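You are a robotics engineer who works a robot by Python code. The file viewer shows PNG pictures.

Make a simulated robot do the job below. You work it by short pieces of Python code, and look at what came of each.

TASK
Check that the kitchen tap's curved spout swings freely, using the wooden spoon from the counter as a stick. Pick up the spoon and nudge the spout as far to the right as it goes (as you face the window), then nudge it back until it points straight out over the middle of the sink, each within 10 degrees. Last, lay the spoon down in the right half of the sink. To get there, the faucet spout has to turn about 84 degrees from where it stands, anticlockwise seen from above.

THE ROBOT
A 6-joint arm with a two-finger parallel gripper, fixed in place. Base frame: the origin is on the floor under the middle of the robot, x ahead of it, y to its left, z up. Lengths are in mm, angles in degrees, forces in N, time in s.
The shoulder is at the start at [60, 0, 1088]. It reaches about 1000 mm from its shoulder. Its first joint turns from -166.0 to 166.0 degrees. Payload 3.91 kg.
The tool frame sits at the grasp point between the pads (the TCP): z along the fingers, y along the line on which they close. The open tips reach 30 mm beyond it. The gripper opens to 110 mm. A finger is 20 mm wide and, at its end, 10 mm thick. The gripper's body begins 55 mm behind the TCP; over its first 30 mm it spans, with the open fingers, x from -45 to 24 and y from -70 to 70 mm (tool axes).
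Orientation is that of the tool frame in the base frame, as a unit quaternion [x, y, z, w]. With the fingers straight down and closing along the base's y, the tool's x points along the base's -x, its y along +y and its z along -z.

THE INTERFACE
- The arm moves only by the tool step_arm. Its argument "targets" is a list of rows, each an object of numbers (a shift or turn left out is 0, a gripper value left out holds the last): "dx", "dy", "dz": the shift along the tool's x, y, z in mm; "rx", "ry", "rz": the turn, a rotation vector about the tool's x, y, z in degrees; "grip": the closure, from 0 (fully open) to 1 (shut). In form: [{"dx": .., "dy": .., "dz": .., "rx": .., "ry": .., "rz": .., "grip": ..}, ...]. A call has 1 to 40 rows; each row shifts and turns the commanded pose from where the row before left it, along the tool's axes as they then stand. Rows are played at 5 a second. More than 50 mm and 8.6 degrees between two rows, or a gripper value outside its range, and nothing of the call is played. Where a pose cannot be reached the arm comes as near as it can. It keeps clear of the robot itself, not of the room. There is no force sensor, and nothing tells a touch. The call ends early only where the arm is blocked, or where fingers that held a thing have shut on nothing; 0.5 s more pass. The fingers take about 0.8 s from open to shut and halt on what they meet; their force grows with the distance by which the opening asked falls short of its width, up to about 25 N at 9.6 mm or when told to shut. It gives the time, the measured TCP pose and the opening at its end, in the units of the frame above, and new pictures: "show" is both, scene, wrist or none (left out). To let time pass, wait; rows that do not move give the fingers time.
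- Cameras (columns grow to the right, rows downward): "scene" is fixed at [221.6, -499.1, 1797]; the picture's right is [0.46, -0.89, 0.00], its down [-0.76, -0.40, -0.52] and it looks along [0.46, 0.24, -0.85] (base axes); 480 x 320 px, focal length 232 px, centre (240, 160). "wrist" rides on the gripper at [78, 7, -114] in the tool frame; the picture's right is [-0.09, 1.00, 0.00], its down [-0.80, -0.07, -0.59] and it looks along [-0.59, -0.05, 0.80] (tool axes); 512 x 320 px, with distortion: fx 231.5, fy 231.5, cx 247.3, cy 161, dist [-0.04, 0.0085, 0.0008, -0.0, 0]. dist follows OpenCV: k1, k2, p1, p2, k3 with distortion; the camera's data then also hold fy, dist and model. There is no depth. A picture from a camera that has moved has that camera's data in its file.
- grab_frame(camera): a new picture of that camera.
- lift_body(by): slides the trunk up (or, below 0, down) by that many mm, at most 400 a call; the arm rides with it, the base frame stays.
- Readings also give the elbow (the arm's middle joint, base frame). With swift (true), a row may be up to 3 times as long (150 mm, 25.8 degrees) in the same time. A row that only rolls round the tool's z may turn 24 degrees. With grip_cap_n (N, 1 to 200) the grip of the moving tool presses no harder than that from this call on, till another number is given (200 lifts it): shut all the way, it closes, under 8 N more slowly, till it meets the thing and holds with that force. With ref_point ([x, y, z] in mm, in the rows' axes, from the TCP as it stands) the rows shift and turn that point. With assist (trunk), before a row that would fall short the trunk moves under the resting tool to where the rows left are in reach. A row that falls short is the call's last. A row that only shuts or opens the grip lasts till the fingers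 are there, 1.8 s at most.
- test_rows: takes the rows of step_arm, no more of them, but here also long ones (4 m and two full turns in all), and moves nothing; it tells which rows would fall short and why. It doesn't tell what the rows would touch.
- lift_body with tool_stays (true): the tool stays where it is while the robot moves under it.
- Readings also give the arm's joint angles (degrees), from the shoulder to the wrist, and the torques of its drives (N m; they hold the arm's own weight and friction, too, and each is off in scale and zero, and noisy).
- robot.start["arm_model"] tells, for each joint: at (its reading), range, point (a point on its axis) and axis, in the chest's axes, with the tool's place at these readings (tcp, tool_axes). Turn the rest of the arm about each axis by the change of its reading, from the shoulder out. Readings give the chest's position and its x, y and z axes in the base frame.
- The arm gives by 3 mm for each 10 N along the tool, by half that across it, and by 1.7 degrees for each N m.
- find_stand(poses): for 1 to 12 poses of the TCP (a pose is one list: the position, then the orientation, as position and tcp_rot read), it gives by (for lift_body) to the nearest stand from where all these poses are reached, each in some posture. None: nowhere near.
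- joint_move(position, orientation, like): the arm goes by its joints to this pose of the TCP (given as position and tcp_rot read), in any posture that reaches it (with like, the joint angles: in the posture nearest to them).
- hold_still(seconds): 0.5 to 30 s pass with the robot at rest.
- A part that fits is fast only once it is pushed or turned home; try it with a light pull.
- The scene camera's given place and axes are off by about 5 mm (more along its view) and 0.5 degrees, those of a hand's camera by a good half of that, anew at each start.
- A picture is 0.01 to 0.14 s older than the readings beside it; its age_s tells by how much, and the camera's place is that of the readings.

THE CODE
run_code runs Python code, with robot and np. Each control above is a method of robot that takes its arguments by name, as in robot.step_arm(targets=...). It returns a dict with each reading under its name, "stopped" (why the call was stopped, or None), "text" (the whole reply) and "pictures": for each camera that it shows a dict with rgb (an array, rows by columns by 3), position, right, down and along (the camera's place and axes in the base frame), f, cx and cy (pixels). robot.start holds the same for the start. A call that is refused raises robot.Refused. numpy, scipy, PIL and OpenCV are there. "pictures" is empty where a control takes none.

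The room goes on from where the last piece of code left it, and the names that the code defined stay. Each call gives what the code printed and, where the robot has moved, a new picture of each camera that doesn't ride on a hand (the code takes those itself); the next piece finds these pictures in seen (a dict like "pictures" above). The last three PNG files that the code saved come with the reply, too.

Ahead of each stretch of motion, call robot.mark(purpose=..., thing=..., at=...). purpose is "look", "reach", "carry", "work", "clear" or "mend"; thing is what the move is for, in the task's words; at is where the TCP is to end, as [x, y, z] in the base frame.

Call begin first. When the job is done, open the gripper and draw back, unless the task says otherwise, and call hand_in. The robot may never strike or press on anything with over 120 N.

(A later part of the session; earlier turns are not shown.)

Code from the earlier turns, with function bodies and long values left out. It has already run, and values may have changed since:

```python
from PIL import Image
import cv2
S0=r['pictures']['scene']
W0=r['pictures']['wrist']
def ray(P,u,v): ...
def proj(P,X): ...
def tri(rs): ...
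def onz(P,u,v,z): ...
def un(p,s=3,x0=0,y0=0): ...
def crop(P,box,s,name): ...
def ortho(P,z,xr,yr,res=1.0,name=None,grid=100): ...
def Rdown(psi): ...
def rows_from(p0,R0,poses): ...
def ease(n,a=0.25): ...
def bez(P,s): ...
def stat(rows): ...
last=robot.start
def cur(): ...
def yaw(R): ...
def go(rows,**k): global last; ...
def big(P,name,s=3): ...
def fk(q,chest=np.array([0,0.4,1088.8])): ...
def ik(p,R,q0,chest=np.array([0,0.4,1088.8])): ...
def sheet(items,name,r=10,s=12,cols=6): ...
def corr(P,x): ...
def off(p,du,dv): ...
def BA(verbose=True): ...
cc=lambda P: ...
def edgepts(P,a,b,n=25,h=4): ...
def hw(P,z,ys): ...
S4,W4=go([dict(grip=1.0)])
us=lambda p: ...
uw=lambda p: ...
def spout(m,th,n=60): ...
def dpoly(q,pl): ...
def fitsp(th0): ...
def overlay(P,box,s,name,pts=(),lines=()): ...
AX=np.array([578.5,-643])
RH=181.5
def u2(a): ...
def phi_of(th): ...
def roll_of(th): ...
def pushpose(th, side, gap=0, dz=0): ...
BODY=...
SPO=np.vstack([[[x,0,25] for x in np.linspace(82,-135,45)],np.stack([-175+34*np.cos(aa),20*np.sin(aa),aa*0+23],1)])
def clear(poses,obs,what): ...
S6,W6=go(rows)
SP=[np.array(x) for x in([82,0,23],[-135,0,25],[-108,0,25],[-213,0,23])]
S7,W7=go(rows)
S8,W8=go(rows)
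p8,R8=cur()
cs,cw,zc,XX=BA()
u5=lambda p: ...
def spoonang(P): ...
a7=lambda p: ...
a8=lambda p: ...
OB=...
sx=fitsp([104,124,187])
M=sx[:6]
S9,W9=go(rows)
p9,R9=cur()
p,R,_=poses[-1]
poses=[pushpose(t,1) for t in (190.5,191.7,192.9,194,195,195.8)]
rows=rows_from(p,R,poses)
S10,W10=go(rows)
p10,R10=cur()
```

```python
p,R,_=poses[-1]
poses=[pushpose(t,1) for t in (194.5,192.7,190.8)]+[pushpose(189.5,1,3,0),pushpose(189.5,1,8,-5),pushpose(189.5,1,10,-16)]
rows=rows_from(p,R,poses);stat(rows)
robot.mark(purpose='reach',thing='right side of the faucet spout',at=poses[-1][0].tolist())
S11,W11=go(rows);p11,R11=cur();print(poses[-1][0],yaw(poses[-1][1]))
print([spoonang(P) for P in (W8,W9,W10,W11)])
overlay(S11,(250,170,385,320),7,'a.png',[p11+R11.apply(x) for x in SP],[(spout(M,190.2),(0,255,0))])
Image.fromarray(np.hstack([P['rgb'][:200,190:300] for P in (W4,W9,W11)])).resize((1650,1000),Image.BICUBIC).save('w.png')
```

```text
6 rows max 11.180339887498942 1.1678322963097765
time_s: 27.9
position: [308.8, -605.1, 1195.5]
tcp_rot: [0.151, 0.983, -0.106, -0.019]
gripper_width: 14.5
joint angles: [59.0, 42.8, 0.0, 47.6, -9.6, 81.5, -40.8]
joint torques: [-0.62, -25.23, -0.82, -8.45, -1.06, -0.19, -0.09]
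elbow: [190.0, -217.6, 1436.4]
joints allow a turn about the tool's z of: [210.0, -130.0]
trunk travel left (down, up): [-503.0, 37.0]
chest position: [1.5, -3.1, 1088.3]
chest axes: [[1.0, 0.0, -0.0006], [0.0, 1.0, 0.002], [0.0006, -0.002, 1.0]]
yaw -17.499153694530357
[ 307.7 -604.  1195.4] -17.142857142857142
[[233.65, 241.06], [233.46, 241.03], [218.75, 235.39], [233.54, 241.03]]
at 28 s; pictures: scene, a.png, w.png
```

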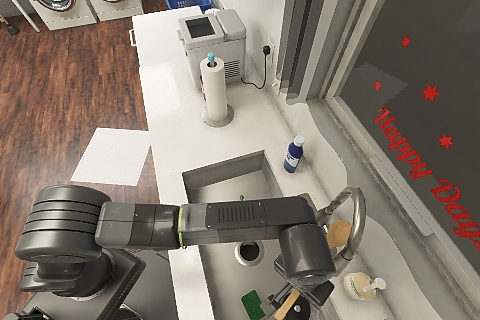

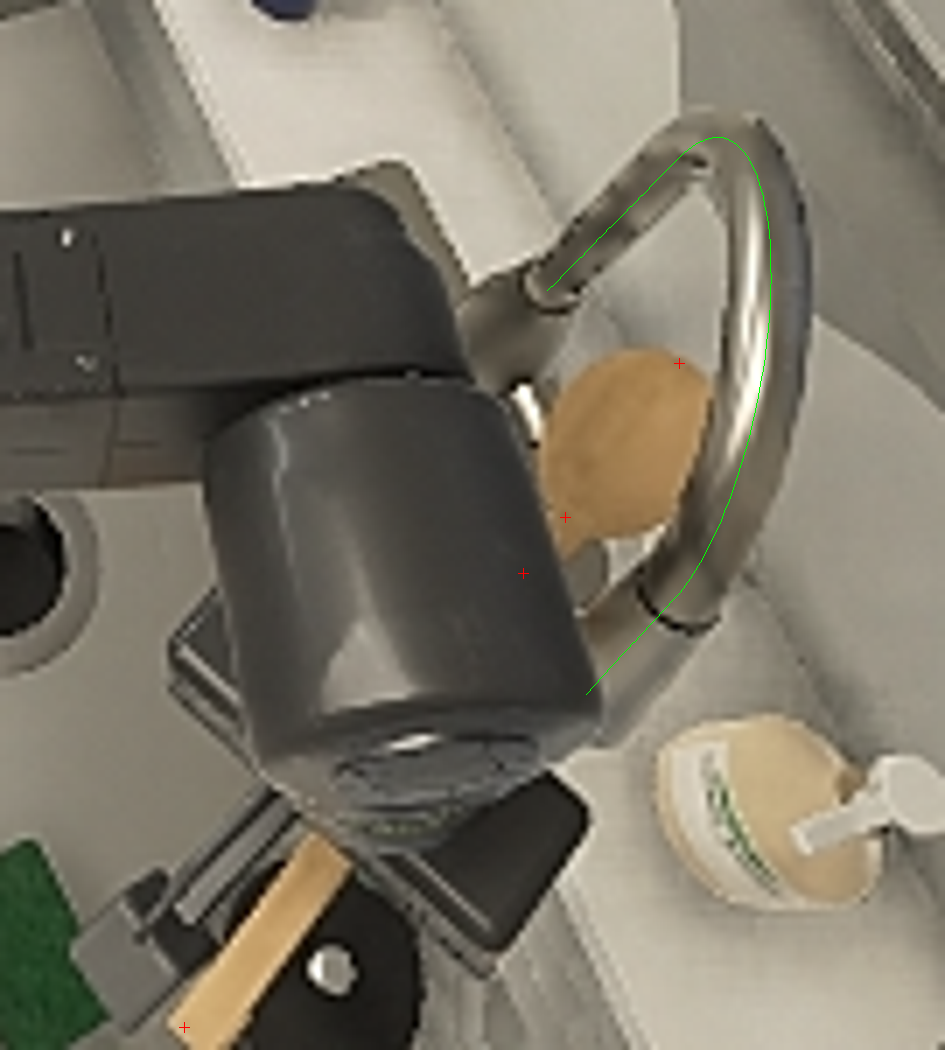

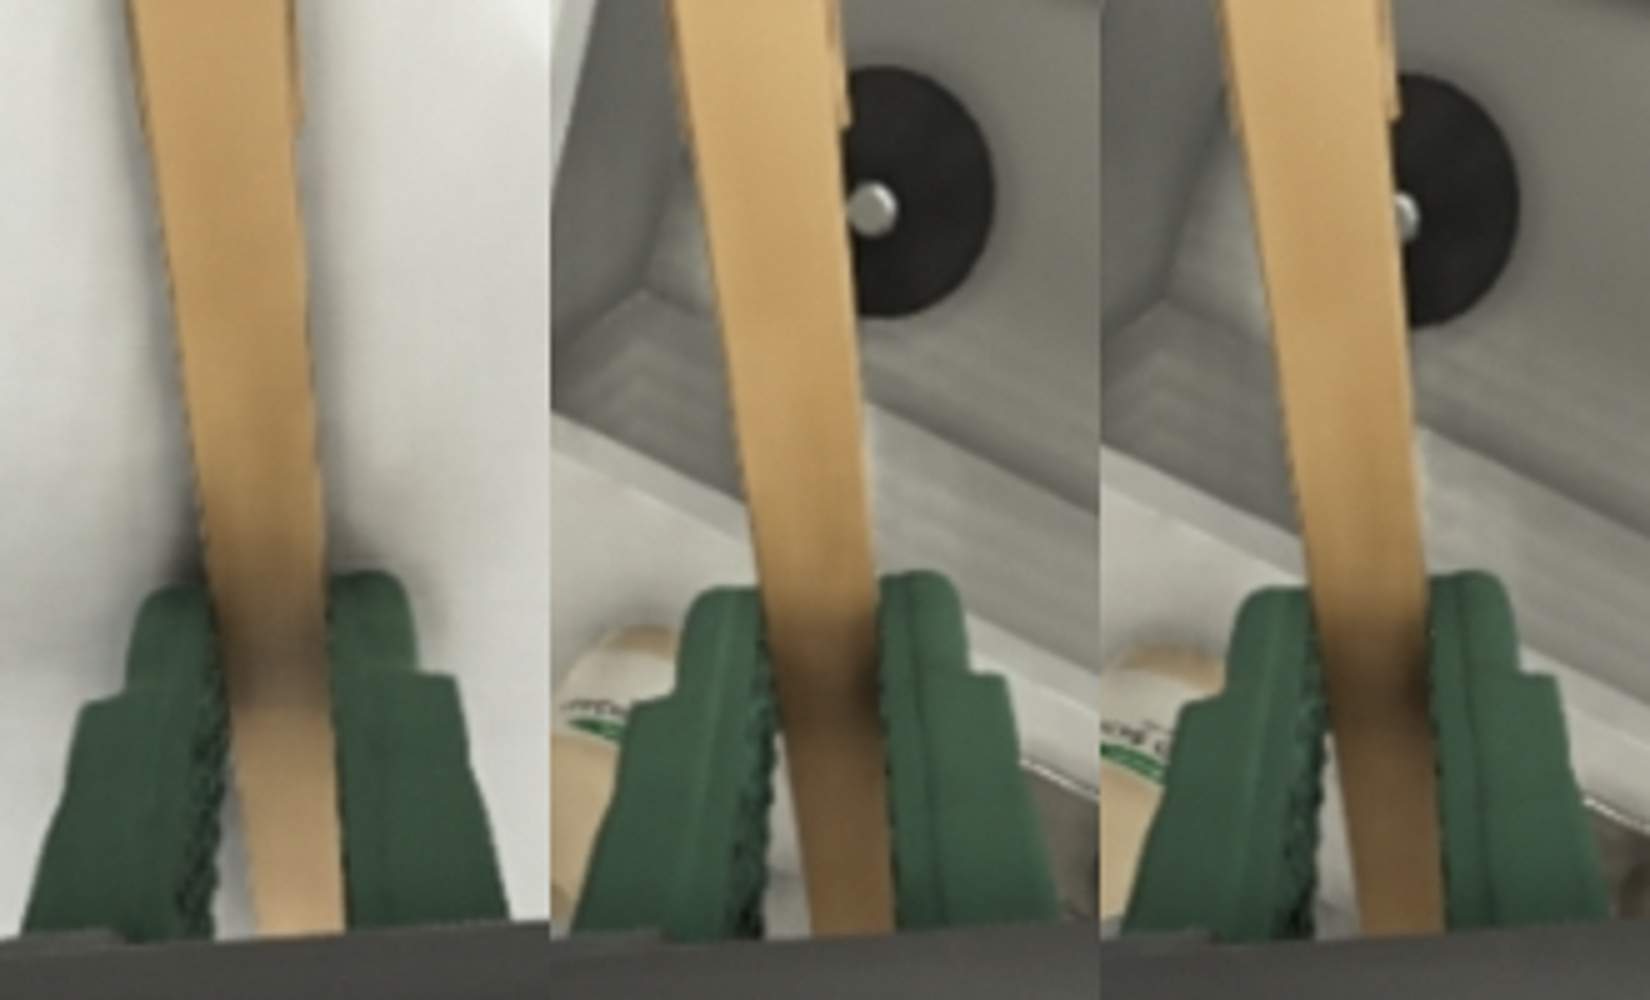

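```python
pc,Rc,_=poses[-1]
AX=M[:2].copy();LC=110
UU=u2(225.1);WW=u2(135.1)
o,d=ray(cc(S0),*us((665,812)))
for w0 in (0,-15,15):
    t=(w0-(o[:2]-AX)@WW)/(d[:2]@WW);print('lever tip',o+t*d)
o2,d2=ray(cc(W0),*uw((0,462)));o3,d3=ray(cc(W0),*uw((150,385)));n=np.cross(d2,d3);LT=o+d*((o2-o)@n)/(d@n);print(LT)
def under(s):
    y,z=bez([[33.5,-16],[36,-70],[0,-80],[-38,-78],[-38,-30],[-36,-2]],s);return pushpose(190.2,1,y-23.5,z)
poses2=[under(s) for s in ease(12,.2)]
rows=rows_from(pc,Rc,poses2);stat(rows)
spR=spout(M,190.2)
for a in poses2: print(a[0],round(clear([a],spR,SPO[:45])),round(clear([a],spR,SPO[45:])),round(clear([a],spR,BODY)),round(clear([a],LT[None],SPO)))
print(robot.test_rows(targets=rows)['text'])
```

```text
lever tip [ 534.7 -683.4 1061.4]
lever tip [ 548.1 -691.3 1030.1]
lever tip [ 521.3 -675.6 1092.7]
[ 535.1 -683.6 1060.6]
12 rows max 18.53991757108107 0.43025475883404873
[ 300.8 -607.6 1189.8] 36 46 65 113
[ 300.4 -609.1 1175.2] 36 49 61 99
[ 298.2 -616.3 1158.2] 34 49 57 84
[ 295.  -627.1 1148.1] 34 50 54 76
[ 291.2 -639.4 1144.1] 33 50 54 76
[ 287.6 -651.5 1145.8] 32 49 52 82
[ 284.5 -661.8 1152.9] 31 49 54 92
[ 282.3 -669.2 1164.5] 29 47 57 104
[ 281.  -673.4 1179.6] 31 47 59 118
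[ 280.6 -674.7 1196.2] 34 46 62 132
[ 280.7 -674.4 1206.3] 35 44 65 141
[ 280.8 -674.2 1209.4] 36 44 66 143
every row is in reach
at 28 s; pictures: scene
```

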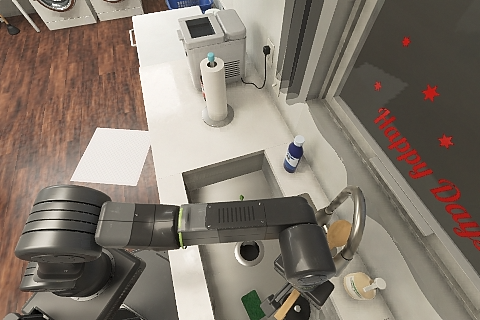

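```python
def under(s):
    y,z=bez([[37,-16],[41,-72],[0,-80],[-50,-82],[-44,-30],[-38,-2]],s);return pushpose(190.2,1,y-23.5,z)
poses=[under(s) for s in ease(12,.2)]
d0=pc-under(0)[0]
poses=[(a+d0*max(0,1-(i+1)/4),b,c) for i,(a,b,c) in enumerate(poses)]
print([round(clear([a],spR,SPO[:45])) for a in poses],clear(poses,spR,BODY))
rows=rows_from(pc,Rc,poses);stat(rows)
t=robot.test_rows(targets=rows)['text'];assert 'every row' in t
robot.mark(purpose='reach',thing='right side of the faucet spout',at=poses[-1][0].tolist())
S12,W12=go(rows);p12,R12=cur();print(poses[-1][0],yaw(poses[-1][1]),spoonang(W12))
overlay(S12,(250,170,400,320),7,'a.png',[p12+R12.apply(x) for x in SP],[(spR,(0,255,0))]);big(W12,'w.png',2)
```

```text
[41, 41, 37, 35, 34, 35, 35, 35, 36, 38, 38, 38] 51.26782715756476
12 rows max 19.562068831143602 0.43025475883404873
time_s: 30.6
position: [279.7, -675.0, 1208.1]
tcp_rot: [0.147, 0.983, -0.109, -0.017]
gripper_width: 14.5
joint angles: [64.2, 51.5, 0.0, 29.8, -8.7, 89.1, -47.8]
joint torques: [-0.66, -28.43, -1.11, -8.66, -1.05, -0.21, -0.08]
elbow: [196.3, -274.7, 1397.2]
joints allow a turn about the tool's z of: [220.0, -120.0]
trunk travel left (down, up): [-503.0, 37.0]
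chest position: [1.4, -3.5, 1088.3]
chest axes: [[1.0, 0.0, -0.0005], [0.0, 1.0, 0.0023], [0.0005, -0.0023, 1.0]]
yaw -17.018973811983518
[ 280.2 -676.1 1209.4] -16.742857142857147 [233.71, 241.02]
at 31 s; pictures: scene, a.png, w.png
```

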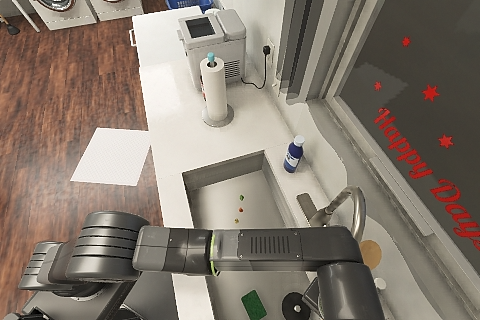

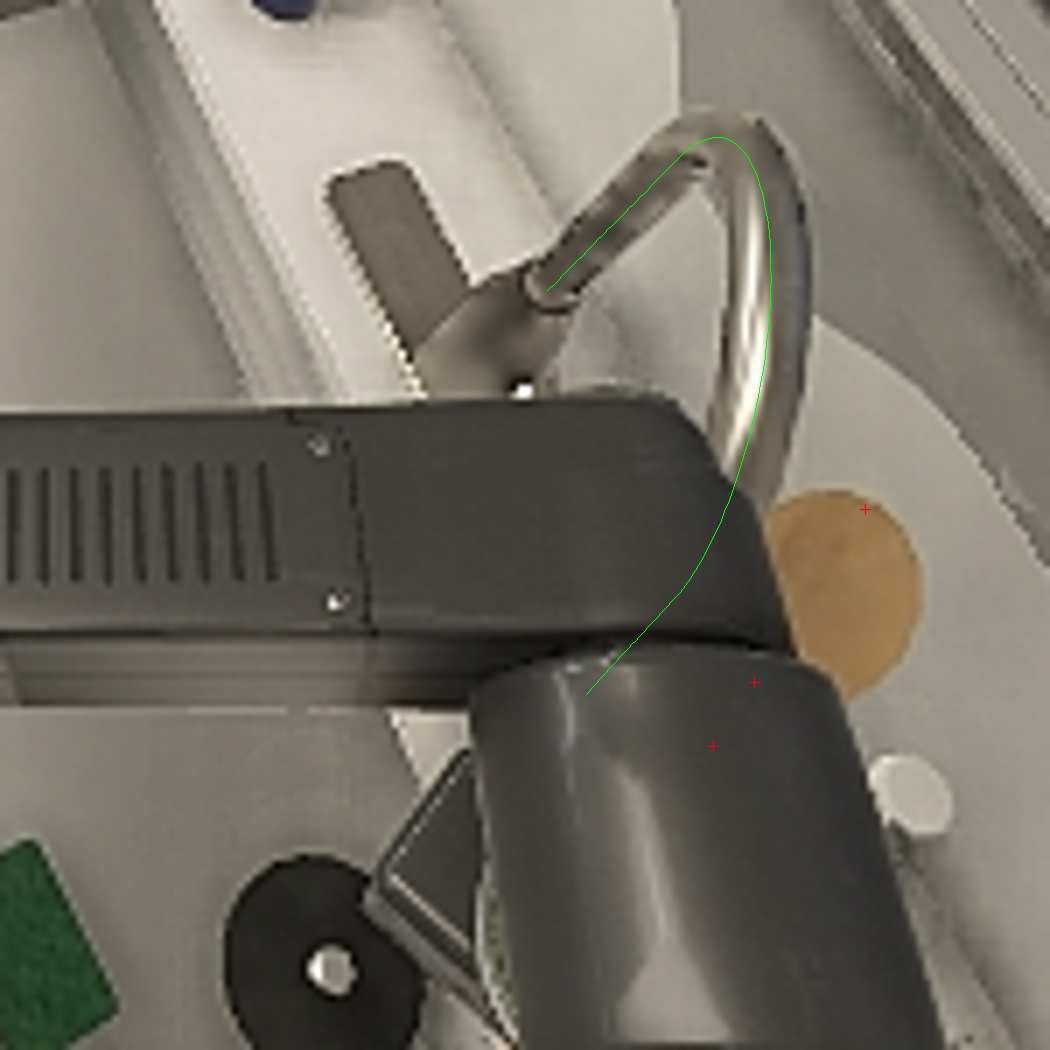

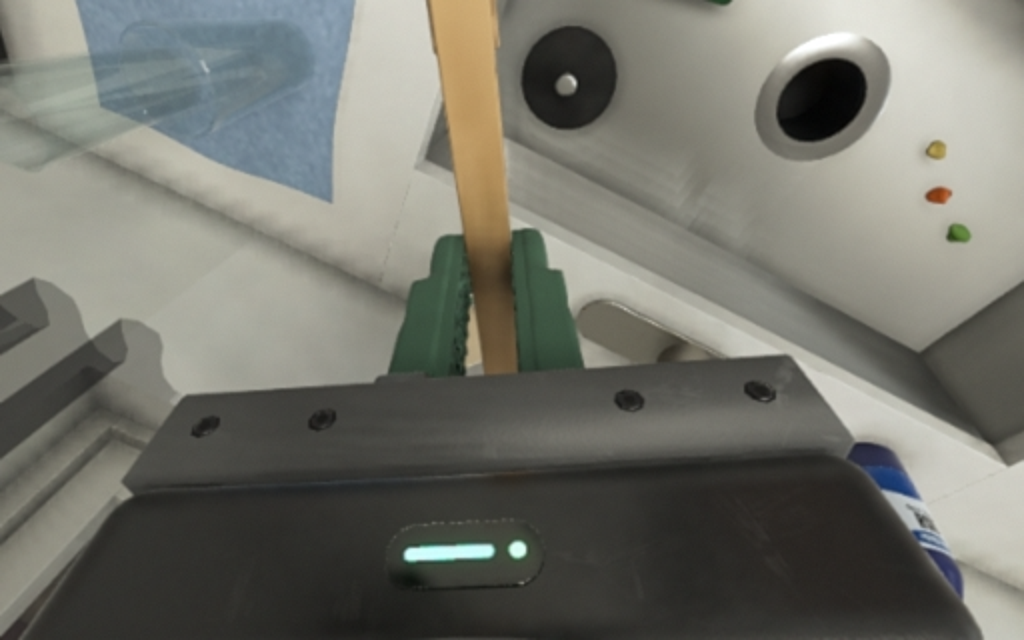

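```python
pc,Rc,_=poses[-1]
ths=[189.8,188.2,186]+list(np.linspace(183,141,15))+[138.5,136.7,135.6,135.1]
poses=[pushpose(190.2,-1,g) for g in (10,4)]+[pushpose(t,-1) for t in ths]
rows=rows_from(pc,Rc,poses);stat(rows)
t=robot.test_rows(targets=rows)['text'];assert 'every row' in t
robot.mark(purpose='work',thing='faucet spout',at=poses[-1][0].tolist())
S13,W13=go(rows);p13,R13=cur();print(poses[-1][0],yaw(poses[-1][1]),spoonang(W13))
overlay(S13,(160,110,400,320),5,'a.png',[p13+R13.apply(x) for x in SP],[(spout(M,135.1),(0,255,0))]);big(W13,'w.png',3)
```

```text
24 rows max 12.56688169288843 1.8439401415220364
time_s: 35.8
position: [353.8, -449.0, 1212.4]
tcp_rot: [0.407, 0.913, 0.003, 0.001]
gripper_width: 14.5
joint angles: [49.9, 30.3, 0.0, 62.5, 0.2, 87.2, -1.8]
joint torques: [-1.17, -20.38, -0.8, -8.33, -0.58, 0.1, -0.28]
elbow: [171.6, -131.8, 1485.2]
joints allow a turn about the tool's z of: [170.0, -170.0]
trunk travel left (down, up): [-503.0, 37.0]
chest position: [1.3, -2.7, 1088.3]
chest axes: [[1.0, 0.0, -0.0004], [0.0, 1.0, 0.0016], [0.0004, -0.0016, 1.0]]
yaw -48.052901949032936
[ 354.2 -450.  1212. ] -48.228571428571435 [234.72, 241.36]
at 36 s; pictures: scene, a.png, w.png
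```

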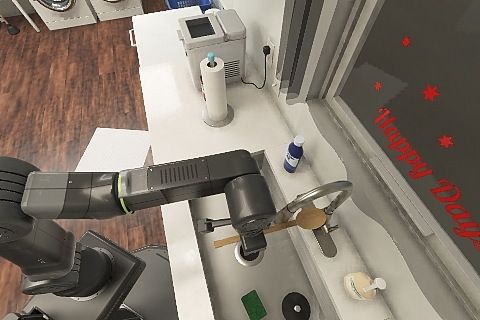

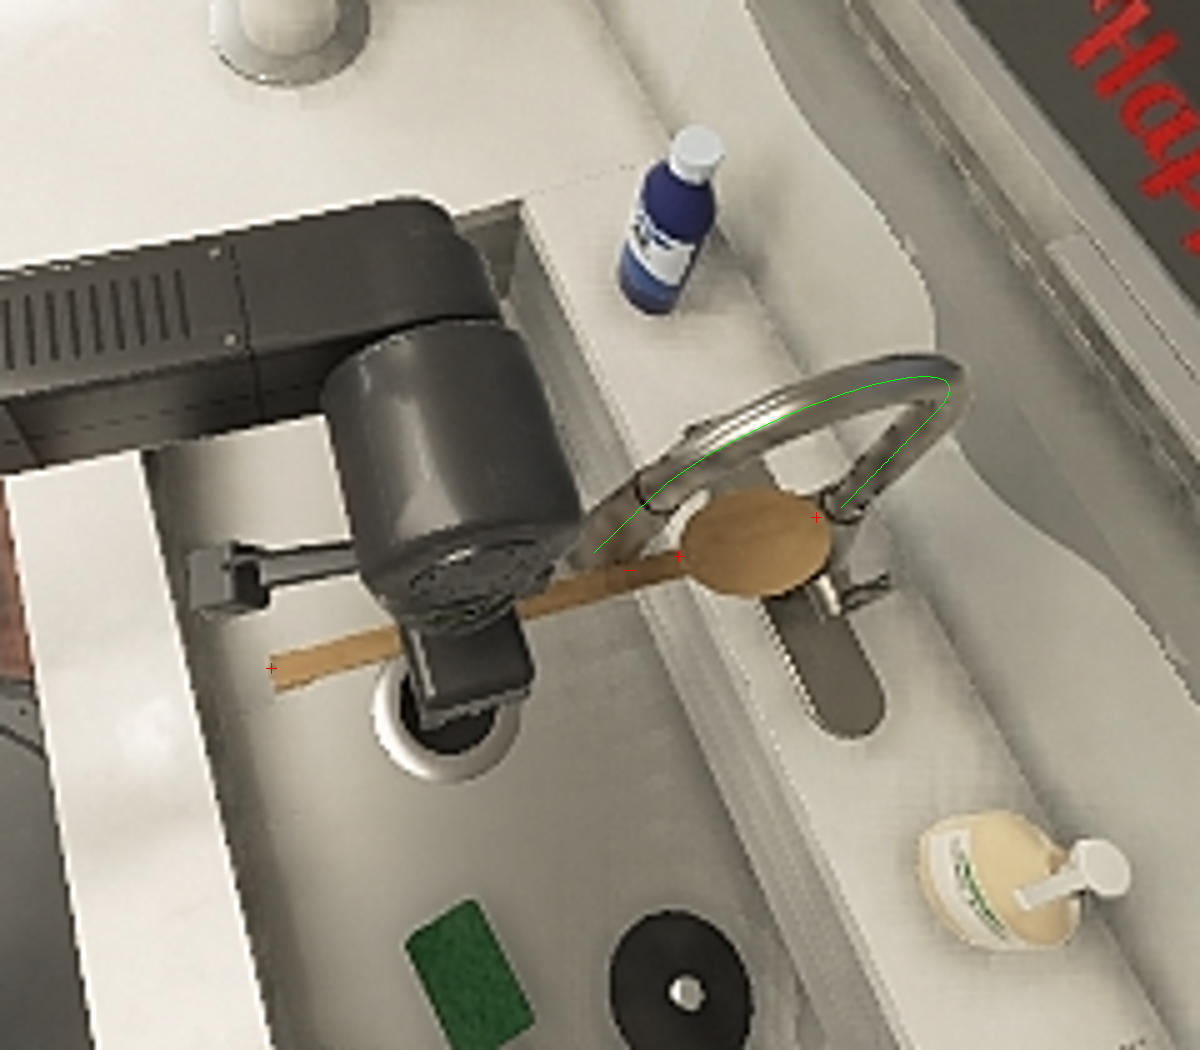

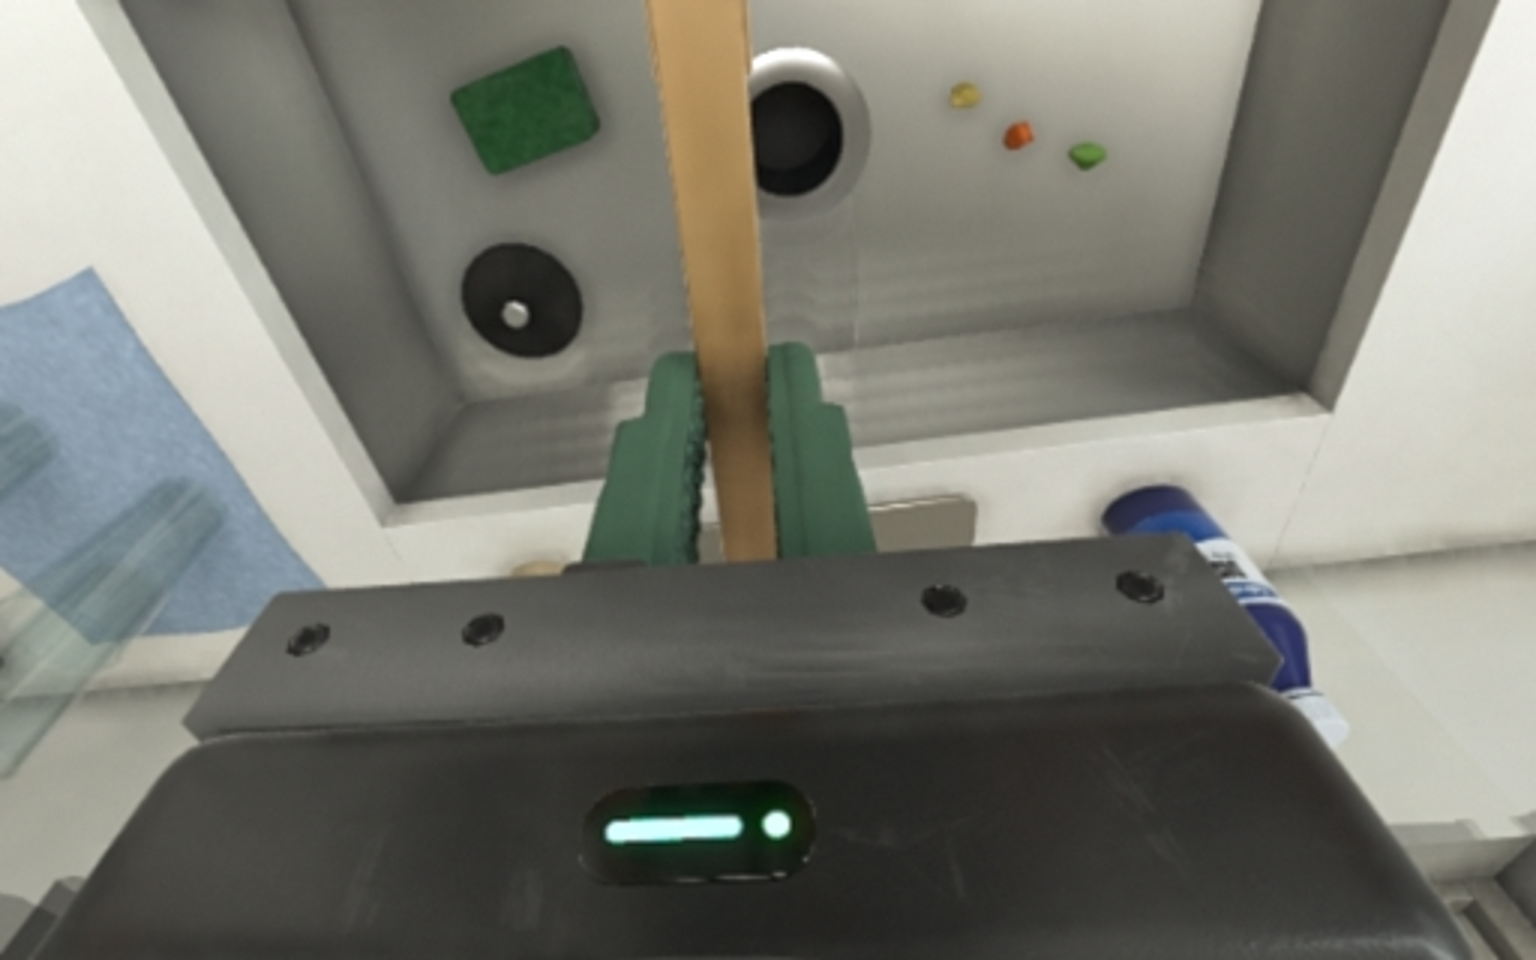

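```python
def uwz(X): return np.array([(X[:2]-AX)@UU,(X[:2]-AX)@WW,X[2]])
def xyz(u,w,z): return np.r_[AX+u*UU+w*WW,z]
for k in ('FL','BL','BR','drain','knob','green','red','yel'): print(k,uwz(XX[k]))
for k,ob in {'floorBL':[(W6,(1041,190)),(W7,(1125,270)),(W8,(1295,501)),(W13,(1192,306)),(S0,(786,510))],'floorBR':[(W6,(398,494)),(W7,(418,431)),(W8,(608,192)),(W13,(466,402))],'floorFR':[(W6,(78,166)),(W7,(158,12))],
 'sp1':[(W6,(327,167)),(W7,(445,81)),(W13,(566,45)),(S0,(723,895))],'sp2':[(W6,(384,228)),(W7,(492,158)),(W13,(601,131)),(S0,(765,868))],'sp3':[(W6,(318,296)),(W7,(398,213)),(W13,(494,176)),(S0,(803,942))]}.items():
    X,e=tri([ray(cc(P),*un(a)) for P,a in ob]);print(k,uwz(X),e)
for a in [(192,553),(195,612),(268,605),(235,545)]:
    print([R13.inv().apply(onz(cc(S13),*u5(a),1212+h)-p13) for h in (105,125,145)])
def umap(P,z):
    U,Wg=np.meshgrid(np.arange(-150,400,1.),np.arange(20,480,1.));pts=np.c_[AX+U.ravel()[:,None]*UU+Wg.ravel()[:,None]*WW,np.full(U.size,z)]
    uv=proj(cc(P),pts).astype('f');im=cv2.remap(P['rgb'],uv[:,0].reshape(U.shape),uv[:,1].reshape(U.shape),cv2.INTER_CUBIC)
    for g in range(-100,400,100): cv2.line(im,(g+150,0),(g+150,460),(0,160,255),1);cv2.putText(im,f'u{g}',(g+152,12),0,.45,(255,0,0),1)
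    for g in range(100,480,100): cv2.line(im,(0,g-20),(550,g-20),(0,160,255),1);cv2.putText(im,f'w{g}',(2,g-22),0,.45,(255,0,0),1)
    return im
Image.fromarray(np.hstack([umap(S0,707),umap(W6,707),umap(W13,707)])).save('a.png')
```

```text
FL [-378.2  443.   907. ]
BL [-378.1   62.7  907. ]
BR [337.5  62.8 906.9]
drain [-19.5 256.2 705.5]
knob [241.  153.6 735.7]
green [-262.3  211.1  711.3]
red [-203.9  234.   712. ]
yel [-159.4  269.4  712.8]
floorBL [-382.3   58.7  706.4] [2.2, 3.0, 1.4, 3.3, 3.3]
floorBR [338.6  57.4 702.9] [4.1, 2.7, 3.1, 3.8]
floorFR [313.9 442.4 737.4] [0.3, 0.3]
sp1 [140.4 348.  720.9] [1.7, 0.7, 3.7, 2.1]
sp2 [128.3 287.3 728.1] [2.4, 1.1, 3.6, 3.1]
sp3 [220.9 269.5 734. ] [2.2, 0.5, 3.4, 2.3]
[array([  97.2,   25.8, -104.4]), array([  95.2,   19.3, -124.4]), array([  93.1,   12.8, -144.5])]
[array([ 100.1,    1.9, -104.5]), array([  97.9,   -3.6, -124.6]), array([  95.8,   -9.1, -144.6])]
[array([  71.3,   -3. , -104.6]), array([  70.3,   -8.3, -124.6]), array([  69.4,  -13.6, -144.6])]
[array([  79.5,   24.5, -104.4]), array([  78.2,   18. , -124.4]), array([  76.9,   11.6, -144.5])]
at 36 s; pictures: a.png
```

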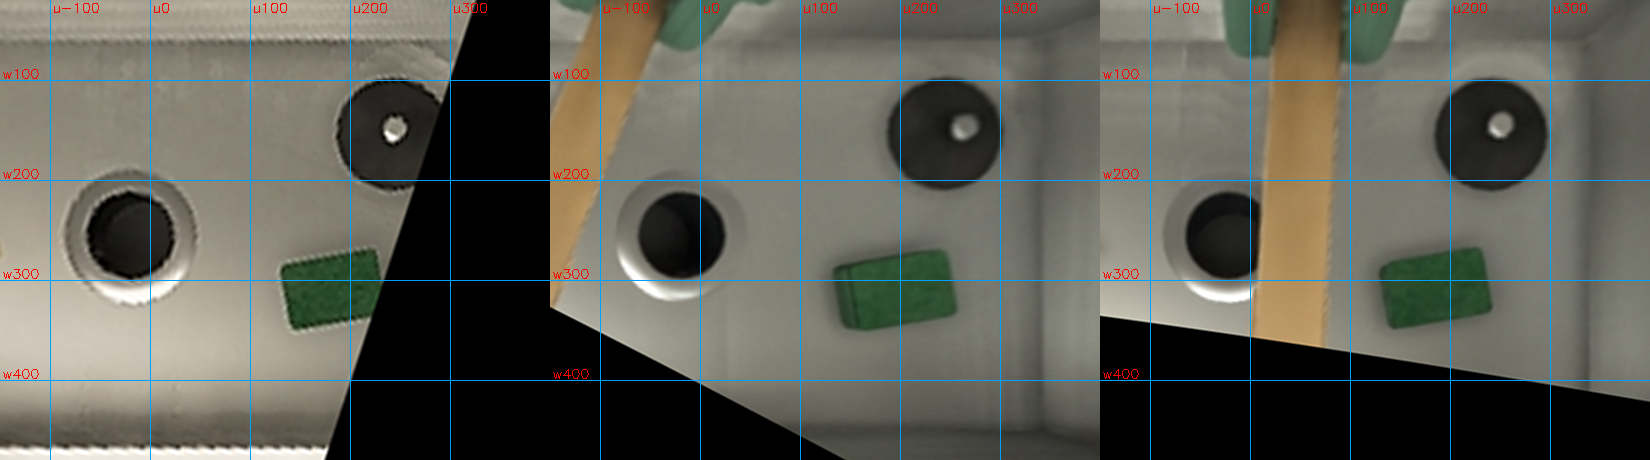

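```python
for a in [(415,198),(462,225),(500,325),(580,520)]: print([uwz(onz(cc(S13),*u5(a),z)) for z in (1390,1417,1445)])
pc,Rc,_=poses[-1];print(uwz(pc))
from scipy.interpolate import PchipInterpolator
a0=uwz(pc)
K=np.array([[*a0,yaw(Rc)],[45,303,1204,-49.5],[72,322,1160,-52],[85,332,1080,-55],[85,331,930,-55],[85,312,835,-55],[85,309,790,-55]])
L=np.r_[0,np.cumsum(np.linalg.norm(np.diff(K[:,:3],axis=0),axis=1))];F=PchipInterpolator(L/L[-1],K)
poses2=[(xyz(*F(s)[:3]),Rdown(F(s)[3]),None) for s in ease(18,.25)]
rows=rows_from(pc,Rc,poses2);stat(rows)
spC=spout(M,135.1);q=last['joint angles']
for a in poses2:
    q,e=ik(a[0],a[1],q);pts=fk(q)[2]
    print(uwz(a[0]),round(clear([a],spC,SPO)),round(clear([a],spC,BODY)),round(clear([a],np.linspace([545,-668,982],LT,8),SPO)),'tip',uwz(a[0]+a[1].apply([-215,0,25])),'cam',uwz(a[0]+a[1].apply([100,7,-105])),'elbow',uwz(pts[3]),q[4:6])
print(robot.test_rows(targets=rows)['text'])
```

```text
[array([-105.3,  262.2, 1390. ]), array([ -88.4,  268.1, 1417. ]), array([ -70.8,  274.2, 1445. ])]
[array([ -86.8,  248.2, 1390. ]), array([ -71.1,  255.1, 1417. ]), array([ -54.8,  262.2, 1445. ])]
[array([ -39. ,  249.7, 1390. ]), array([ -26.6,  256.5, 1417. ]), array([ -13.6,  263.5, 1445. ])]
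[array([  42.3,  250.3, 1390. ]), array([  49.3,  257. , 1417. ]), array([  56.5,  264. , 1445. ])]
[  17.1  292.7 1212. ]
18 rows max 34.574576319062224 1.6176753976970013
[  21.   293.9 1211.6] 28 71 155 tip [  34.1   79.3 1186.6] cam [   8.   393.3 1316.6] elbow [ -77.6  643.3 1484.3] [ 0.  87.2]
[  32.2  297.7 1209.3] 40 73 155 tip [  47.    83.2 1184.3] cam [  18.4  397.  1314.3] elbow [ -73.9  644.3 1484.6] [ 0.  86.8]
[  47.   304.1 1202.7] 54 76 153 tip [  64.7   89.8 1177.7] cam [  31.8  403.1 1307.7] elbow [ -69.  646. 1485.] [ 0.  85.6]
[  62.3  314.3 1183.7] 69 77 149 tip [  84.6  100.4 1158.7] cam [  44.9  413.  1288.7] elbow [ -63.6  647.7 1485.4] [ 0.  82.5]
[  74.   323.5 1152.6] 85 77 142 tip [ 102.   110.4 1127.6] cam [  54.1  421.8 1257.6] elbow [ -58.4  644.4 1483.5] [ 0.  77.6]
[  81.3  329.1 1119.8] 107 75 140 tip [ 115.2  116.8 1094.8] cam [  58.6  426.7 1224.8] elbow [ -53.7  636.2 1479.3] [ 0.  72.8]
[  84.9  331.9 1085.5] 132 76 141 tip [ 122.5  120.2 1060.5] cam [  60.5  429.2 1190.5] elbow [ -49.3  623.8 1472.7] [ 0.  67.8]
[  85.   332.  1051.8] 157 76 142 tip [ 122.7  120.3 1026.8] cam [  60.6  429.2 1156.8] elbow [ -45.7  608.3 1464. ] [ 0.  63.2]
[  85.   331.8 1017.8] 179 77 144 tip [122.7 120.2 992.8] cam [  60.6  429.1 1122.8] elbow [ -41.7  591.1 1453.3] [ 0.  58.6]
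[ 85.  331.6 983.8] 192 92 147 tip [122.7 119.9 958.8] cam [  60.6  428.8 1088.8] elbow [ -37.5  572.6 1440.4] [ 0.  54.1]
[ 85.  331.3 949.8] 210 98 155 tip [122.7 119.6 924.8] cam [  60.6  428.5 1054.8] elbow [ -33.   553.3 1425.3] [ 0.  49.8]
[ 85.  330.  916.3] 230 93 169 tip [122.7 118.3 891.3] cam [  60.6  427.2 1021.3] elbow [ -28.6  533.4 1407.7] [ 0.  45.9]
[ 85.  322.6 883.1] 250 95 184 tip [122.7 111.  858.1] cam [ 60.6 419.9 988.1] elbow [ -24.6  511.6 1385.8] [ 0.  42.9]
[ 85.  314.2 850. ] 273 107 203 tip [122.7 102.6 825. ] cam [ 60.6 411.5 955. ] elbow [ -21.1  490.7 1361.5] [ 0.  40.4]
[ 85.  311.  823.9] 293 125 222 tip [122.7  99.3 798.9] cam [ 60.6 408.2 928.9] elbow [ -18.4  476.3 1342.5] [ 0.  38.3]
[ 85.  309.6 805.1] 309 140 237 tip [122.7  98.  780.1] cam [ 60.6 406.9 910.1] elbow [ -16.4  466.8 1328.5] [ 0.  36.8]
[ 85.  309.1 793.8] 319 149 246 tip [122.7  97.4 768.8] cam [ 60.6 406.3 898.8] elbow [ -15.3  461.4 1319.9] [ 0.  35.9]
[ 85. 309. 790.] 322 152 249 tip [122.7  97.3 765. ] cam [ 60.6 406.2 895. ] elbow [ -15.   459.6 1317. ] [ 0.  35.6]
every row is in reach
at 36 s; pictures: scene
```

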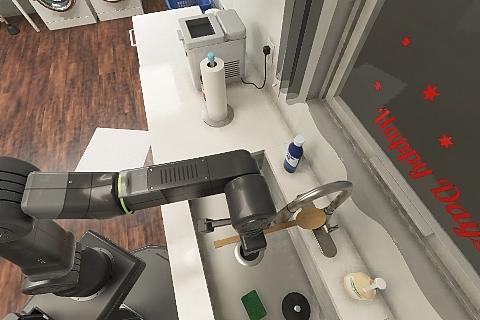

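```python
poses=poses2
robot.mark(purpose='carry',thing='wooden spoon',at=poses[-1][0].tolist())
S14,W14=go(rows);p14,R14=cur();print(uwz(p14),spoonang(W14))
overlay(S14,(160,110,400,320),5,'a.png',[p14+R14.apply(x) for x in SP],[(spC,(0,255,0))]);big(W14,'w.png',3)
```

```text
time_s: 39.7
position: [293.5, -483.7, 790.9]
tcp_rot: [0.463, 0.887, 0.0, 0.0]
gripper_width: 14.5
joint angles: [57.3, 64.2, 0.0, 80.7, -0.1, 34.9, -2.1]
joint torques: [-0.64, -26.23, -0.97, -3.43, -0.51, -0.05, -0.1]
elbow: [259.9, -306.5, 1317.6]
joints allow a turn about the tool's z of: [170.0, -170.0]
trunk travel left (down, up): [-503.0, 37.0]
chest position: [1.5, -3.1, 1088.3]
chest axes: [[1.0, 0.0, -0.0007], [0.0, 1.0, 0.0019], [0.0007, -0.0019, 1.0]]
yaw -55.12769649735224
[ 83.8 311.9 790.9] [234.46, 241.35]
at 40 s; pictures: scene, a.png, w.png
```

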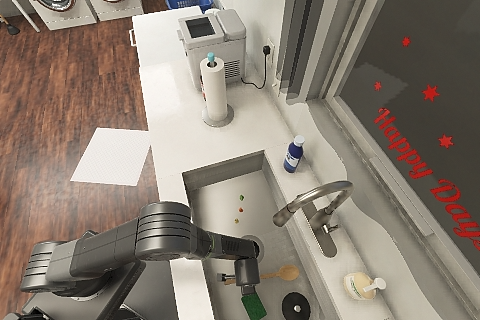

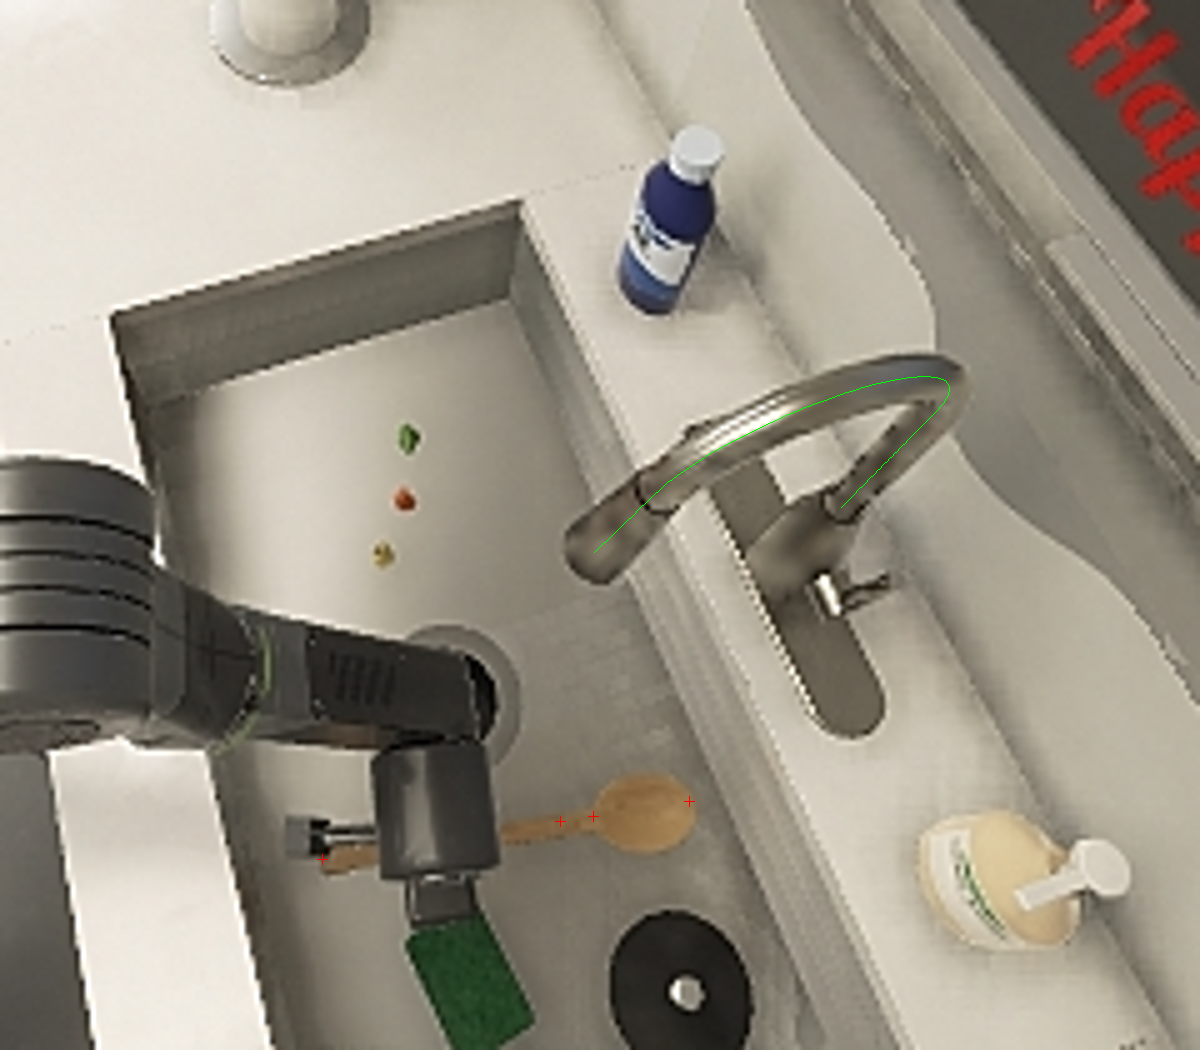

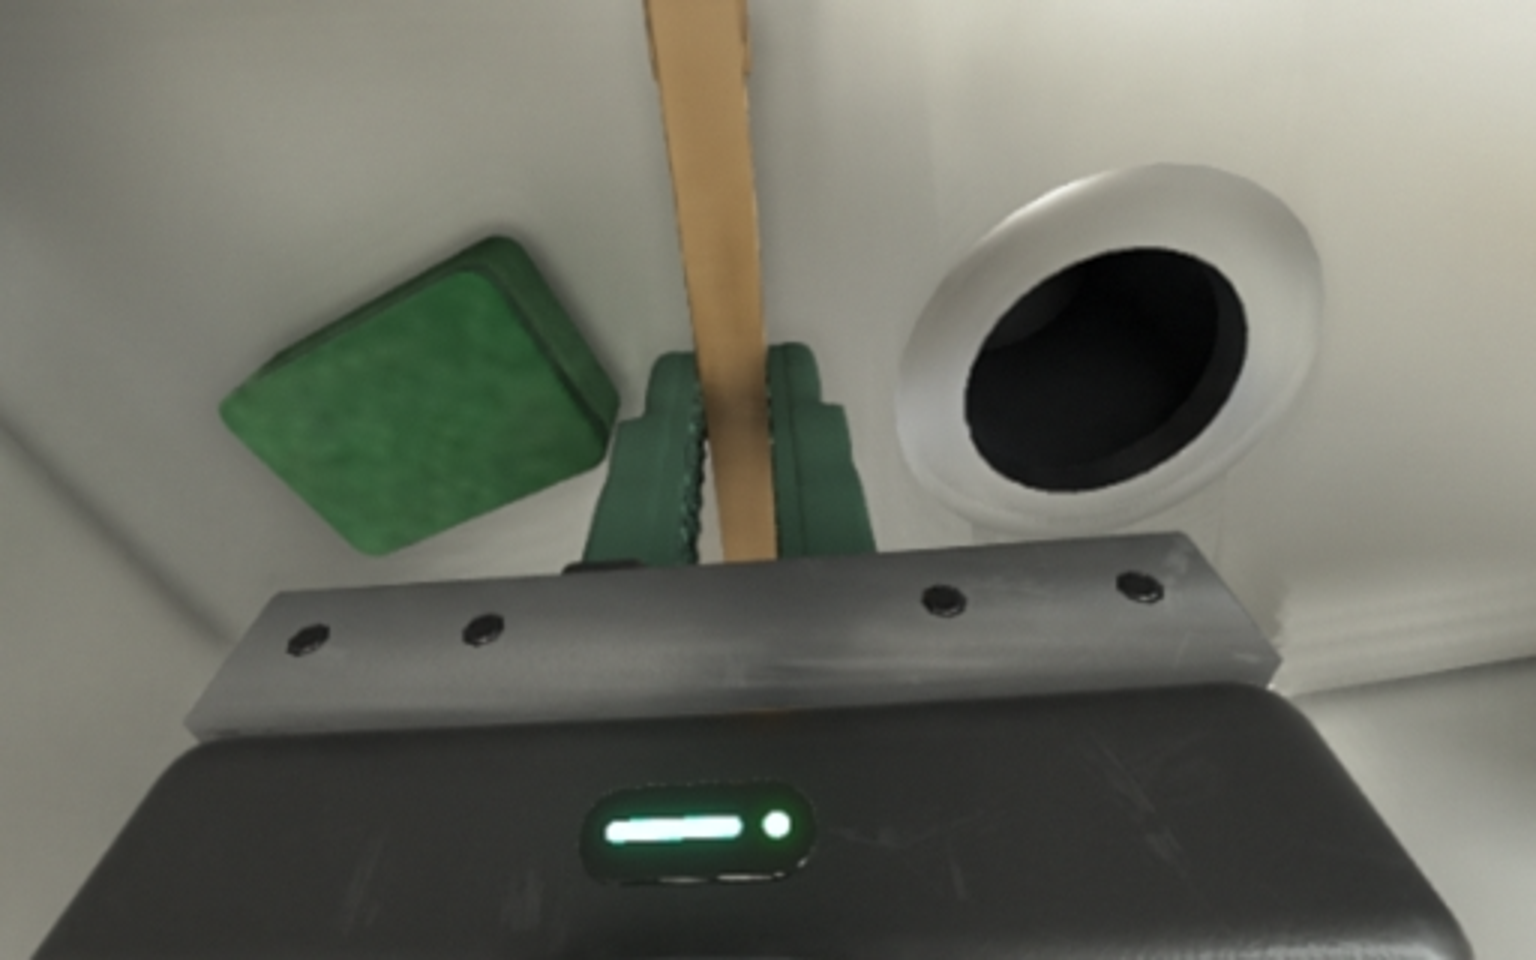

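```python
def hole(P):
    c=proj(cc(P),XX['drain'])[0];g=cv2.resize(P['rgb'].mean(2).astype('f'),None,fx=4,fy=4,interpolation=cv2.INTER_CUBIC)
    n,lab=cv2.connectedComponents((g<80).astype(np.uint8));m=(lab==lab[int(c[1]*4+1.5),int(c[0]*4+1.5)]).astype(np.uint8)
    ct=max(cv2.findContours(m,cv2.RETR_EXTERNAL,cv2.CHAIN_APPROX_NONE)[0],key=len)[::6,0];return (ct+.5)/4-.5
H=[(P,hole(P)) for P in (W0,W6,W8,W12,W14)]
for z in (700,705,710,715):
    o=[]
    for P,h in H:
        q=np.array([uwz(onz(cc(P),*u,z))[:2] for u in h]);s=np.linalg.lstsq(np.c_[2*q,np.ones(len(q))],(q*q).sum(1),rcond=None)[0];o.append(np.round([s[0],s[1],np.sqrt(s[2]+s[0]**2+s[1]**2)],1).tolist())
    print(z,o)
print([uwz(onz(cc(W14),*un(a),z)) for a,z in [((619,402),705),((515,240),705),((606,445),731),((490,278),731),((893,410),707)]])
```

```text
700 [[-19.6, 252.0, 43.6], [-16.4, 254.3, 44.2], [-21.5, 253.6, 44.4], [-27.0, 253.6, 44.3], [-25.1, 247.1, 45.7]]
705 [[-20.9, 254.4, 43.4], [-18.0, 254.7, 43.8], [-20.0, 254.0, 44.0], [-24.9, 253.7, 43.9], [-23.0, 250.4, 44.6]]
710 [[-22.2, 256.8, 43.1], [-19.6, 255.1, 43.5], [-18.5, 254.4, 43.7], [-22.8, 253.8, 43.6], [-20.9, 253.8, 43.5]]
715 [[-23.5, 259.2, 42.8], [-21.2, 255.5, 43.1], [-17.0, 254.8, 43.3], [-20.7, 253.9, 43.2], [-18.7, 257.1, 42.4]]
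[array([132.4, 284.9, 705. ]), array([142., 343., 705.]), array([132.5, 285. , 731. ]), array([142.3, 341.3, 731. ]), array([ 45.3, 259.3, 707. ])]
at 40 s; pictures: none, as the robot has not moved
```

```python
pc,Rc,_=poses[-1]
T=xyz(86,309,741.5)
poses=[(pc+(T-pc)*s,Rc,None) for s in (.2,.48,.72,.88,.96,1)]
rows=rows_from(pc,Rc,poses)
robot.mark(purpose='carry',thing='wooden spoon',at=T.tolist())
S15,W15=go(rows);p15,R15=cur();print(uwz(p15),spoonang(W15))
big(W15,'w.png',3)
Image.fromarray(np.hstack([P['rgb'][:200,190:300] for P in (W4,W14,W15)])).resize((1650,1000),Image.BICUBIC).save('b.png')
```

```text
time_s: 41.1
position: [292.4, -486.3, 742.7]
tcp_rot: [0.463, 0.887, 0.001, 0.0]
gripper_width: 14.4
joint angles: [57.4, 70.2, 0.0, 78.3, -0.2, 31.4, -2.2]
joint torques: [-0.38, -25.05, -0.93, -2.79, -0.21, 0.17, -0.18]
elbow: [268.5, -328.5, 1280.2]
joints allow a turn about the tool's z of: [170.0, -170.0]
trunk travel left (down, up): [-503.0, 37.0]
chest position: [1.4, -3.1, 1088.3]
chest axes: [[1.0, 0.0, -0.0006], [0.0, 1.0, 0.0019], [0.0006, -0.0019, 1.0]]
yaw -55.12764954373032
[ 86.4 310.8 742.7] [234.42, 241.2]
at 41 s; pictures: scene, w.png, b.png
```

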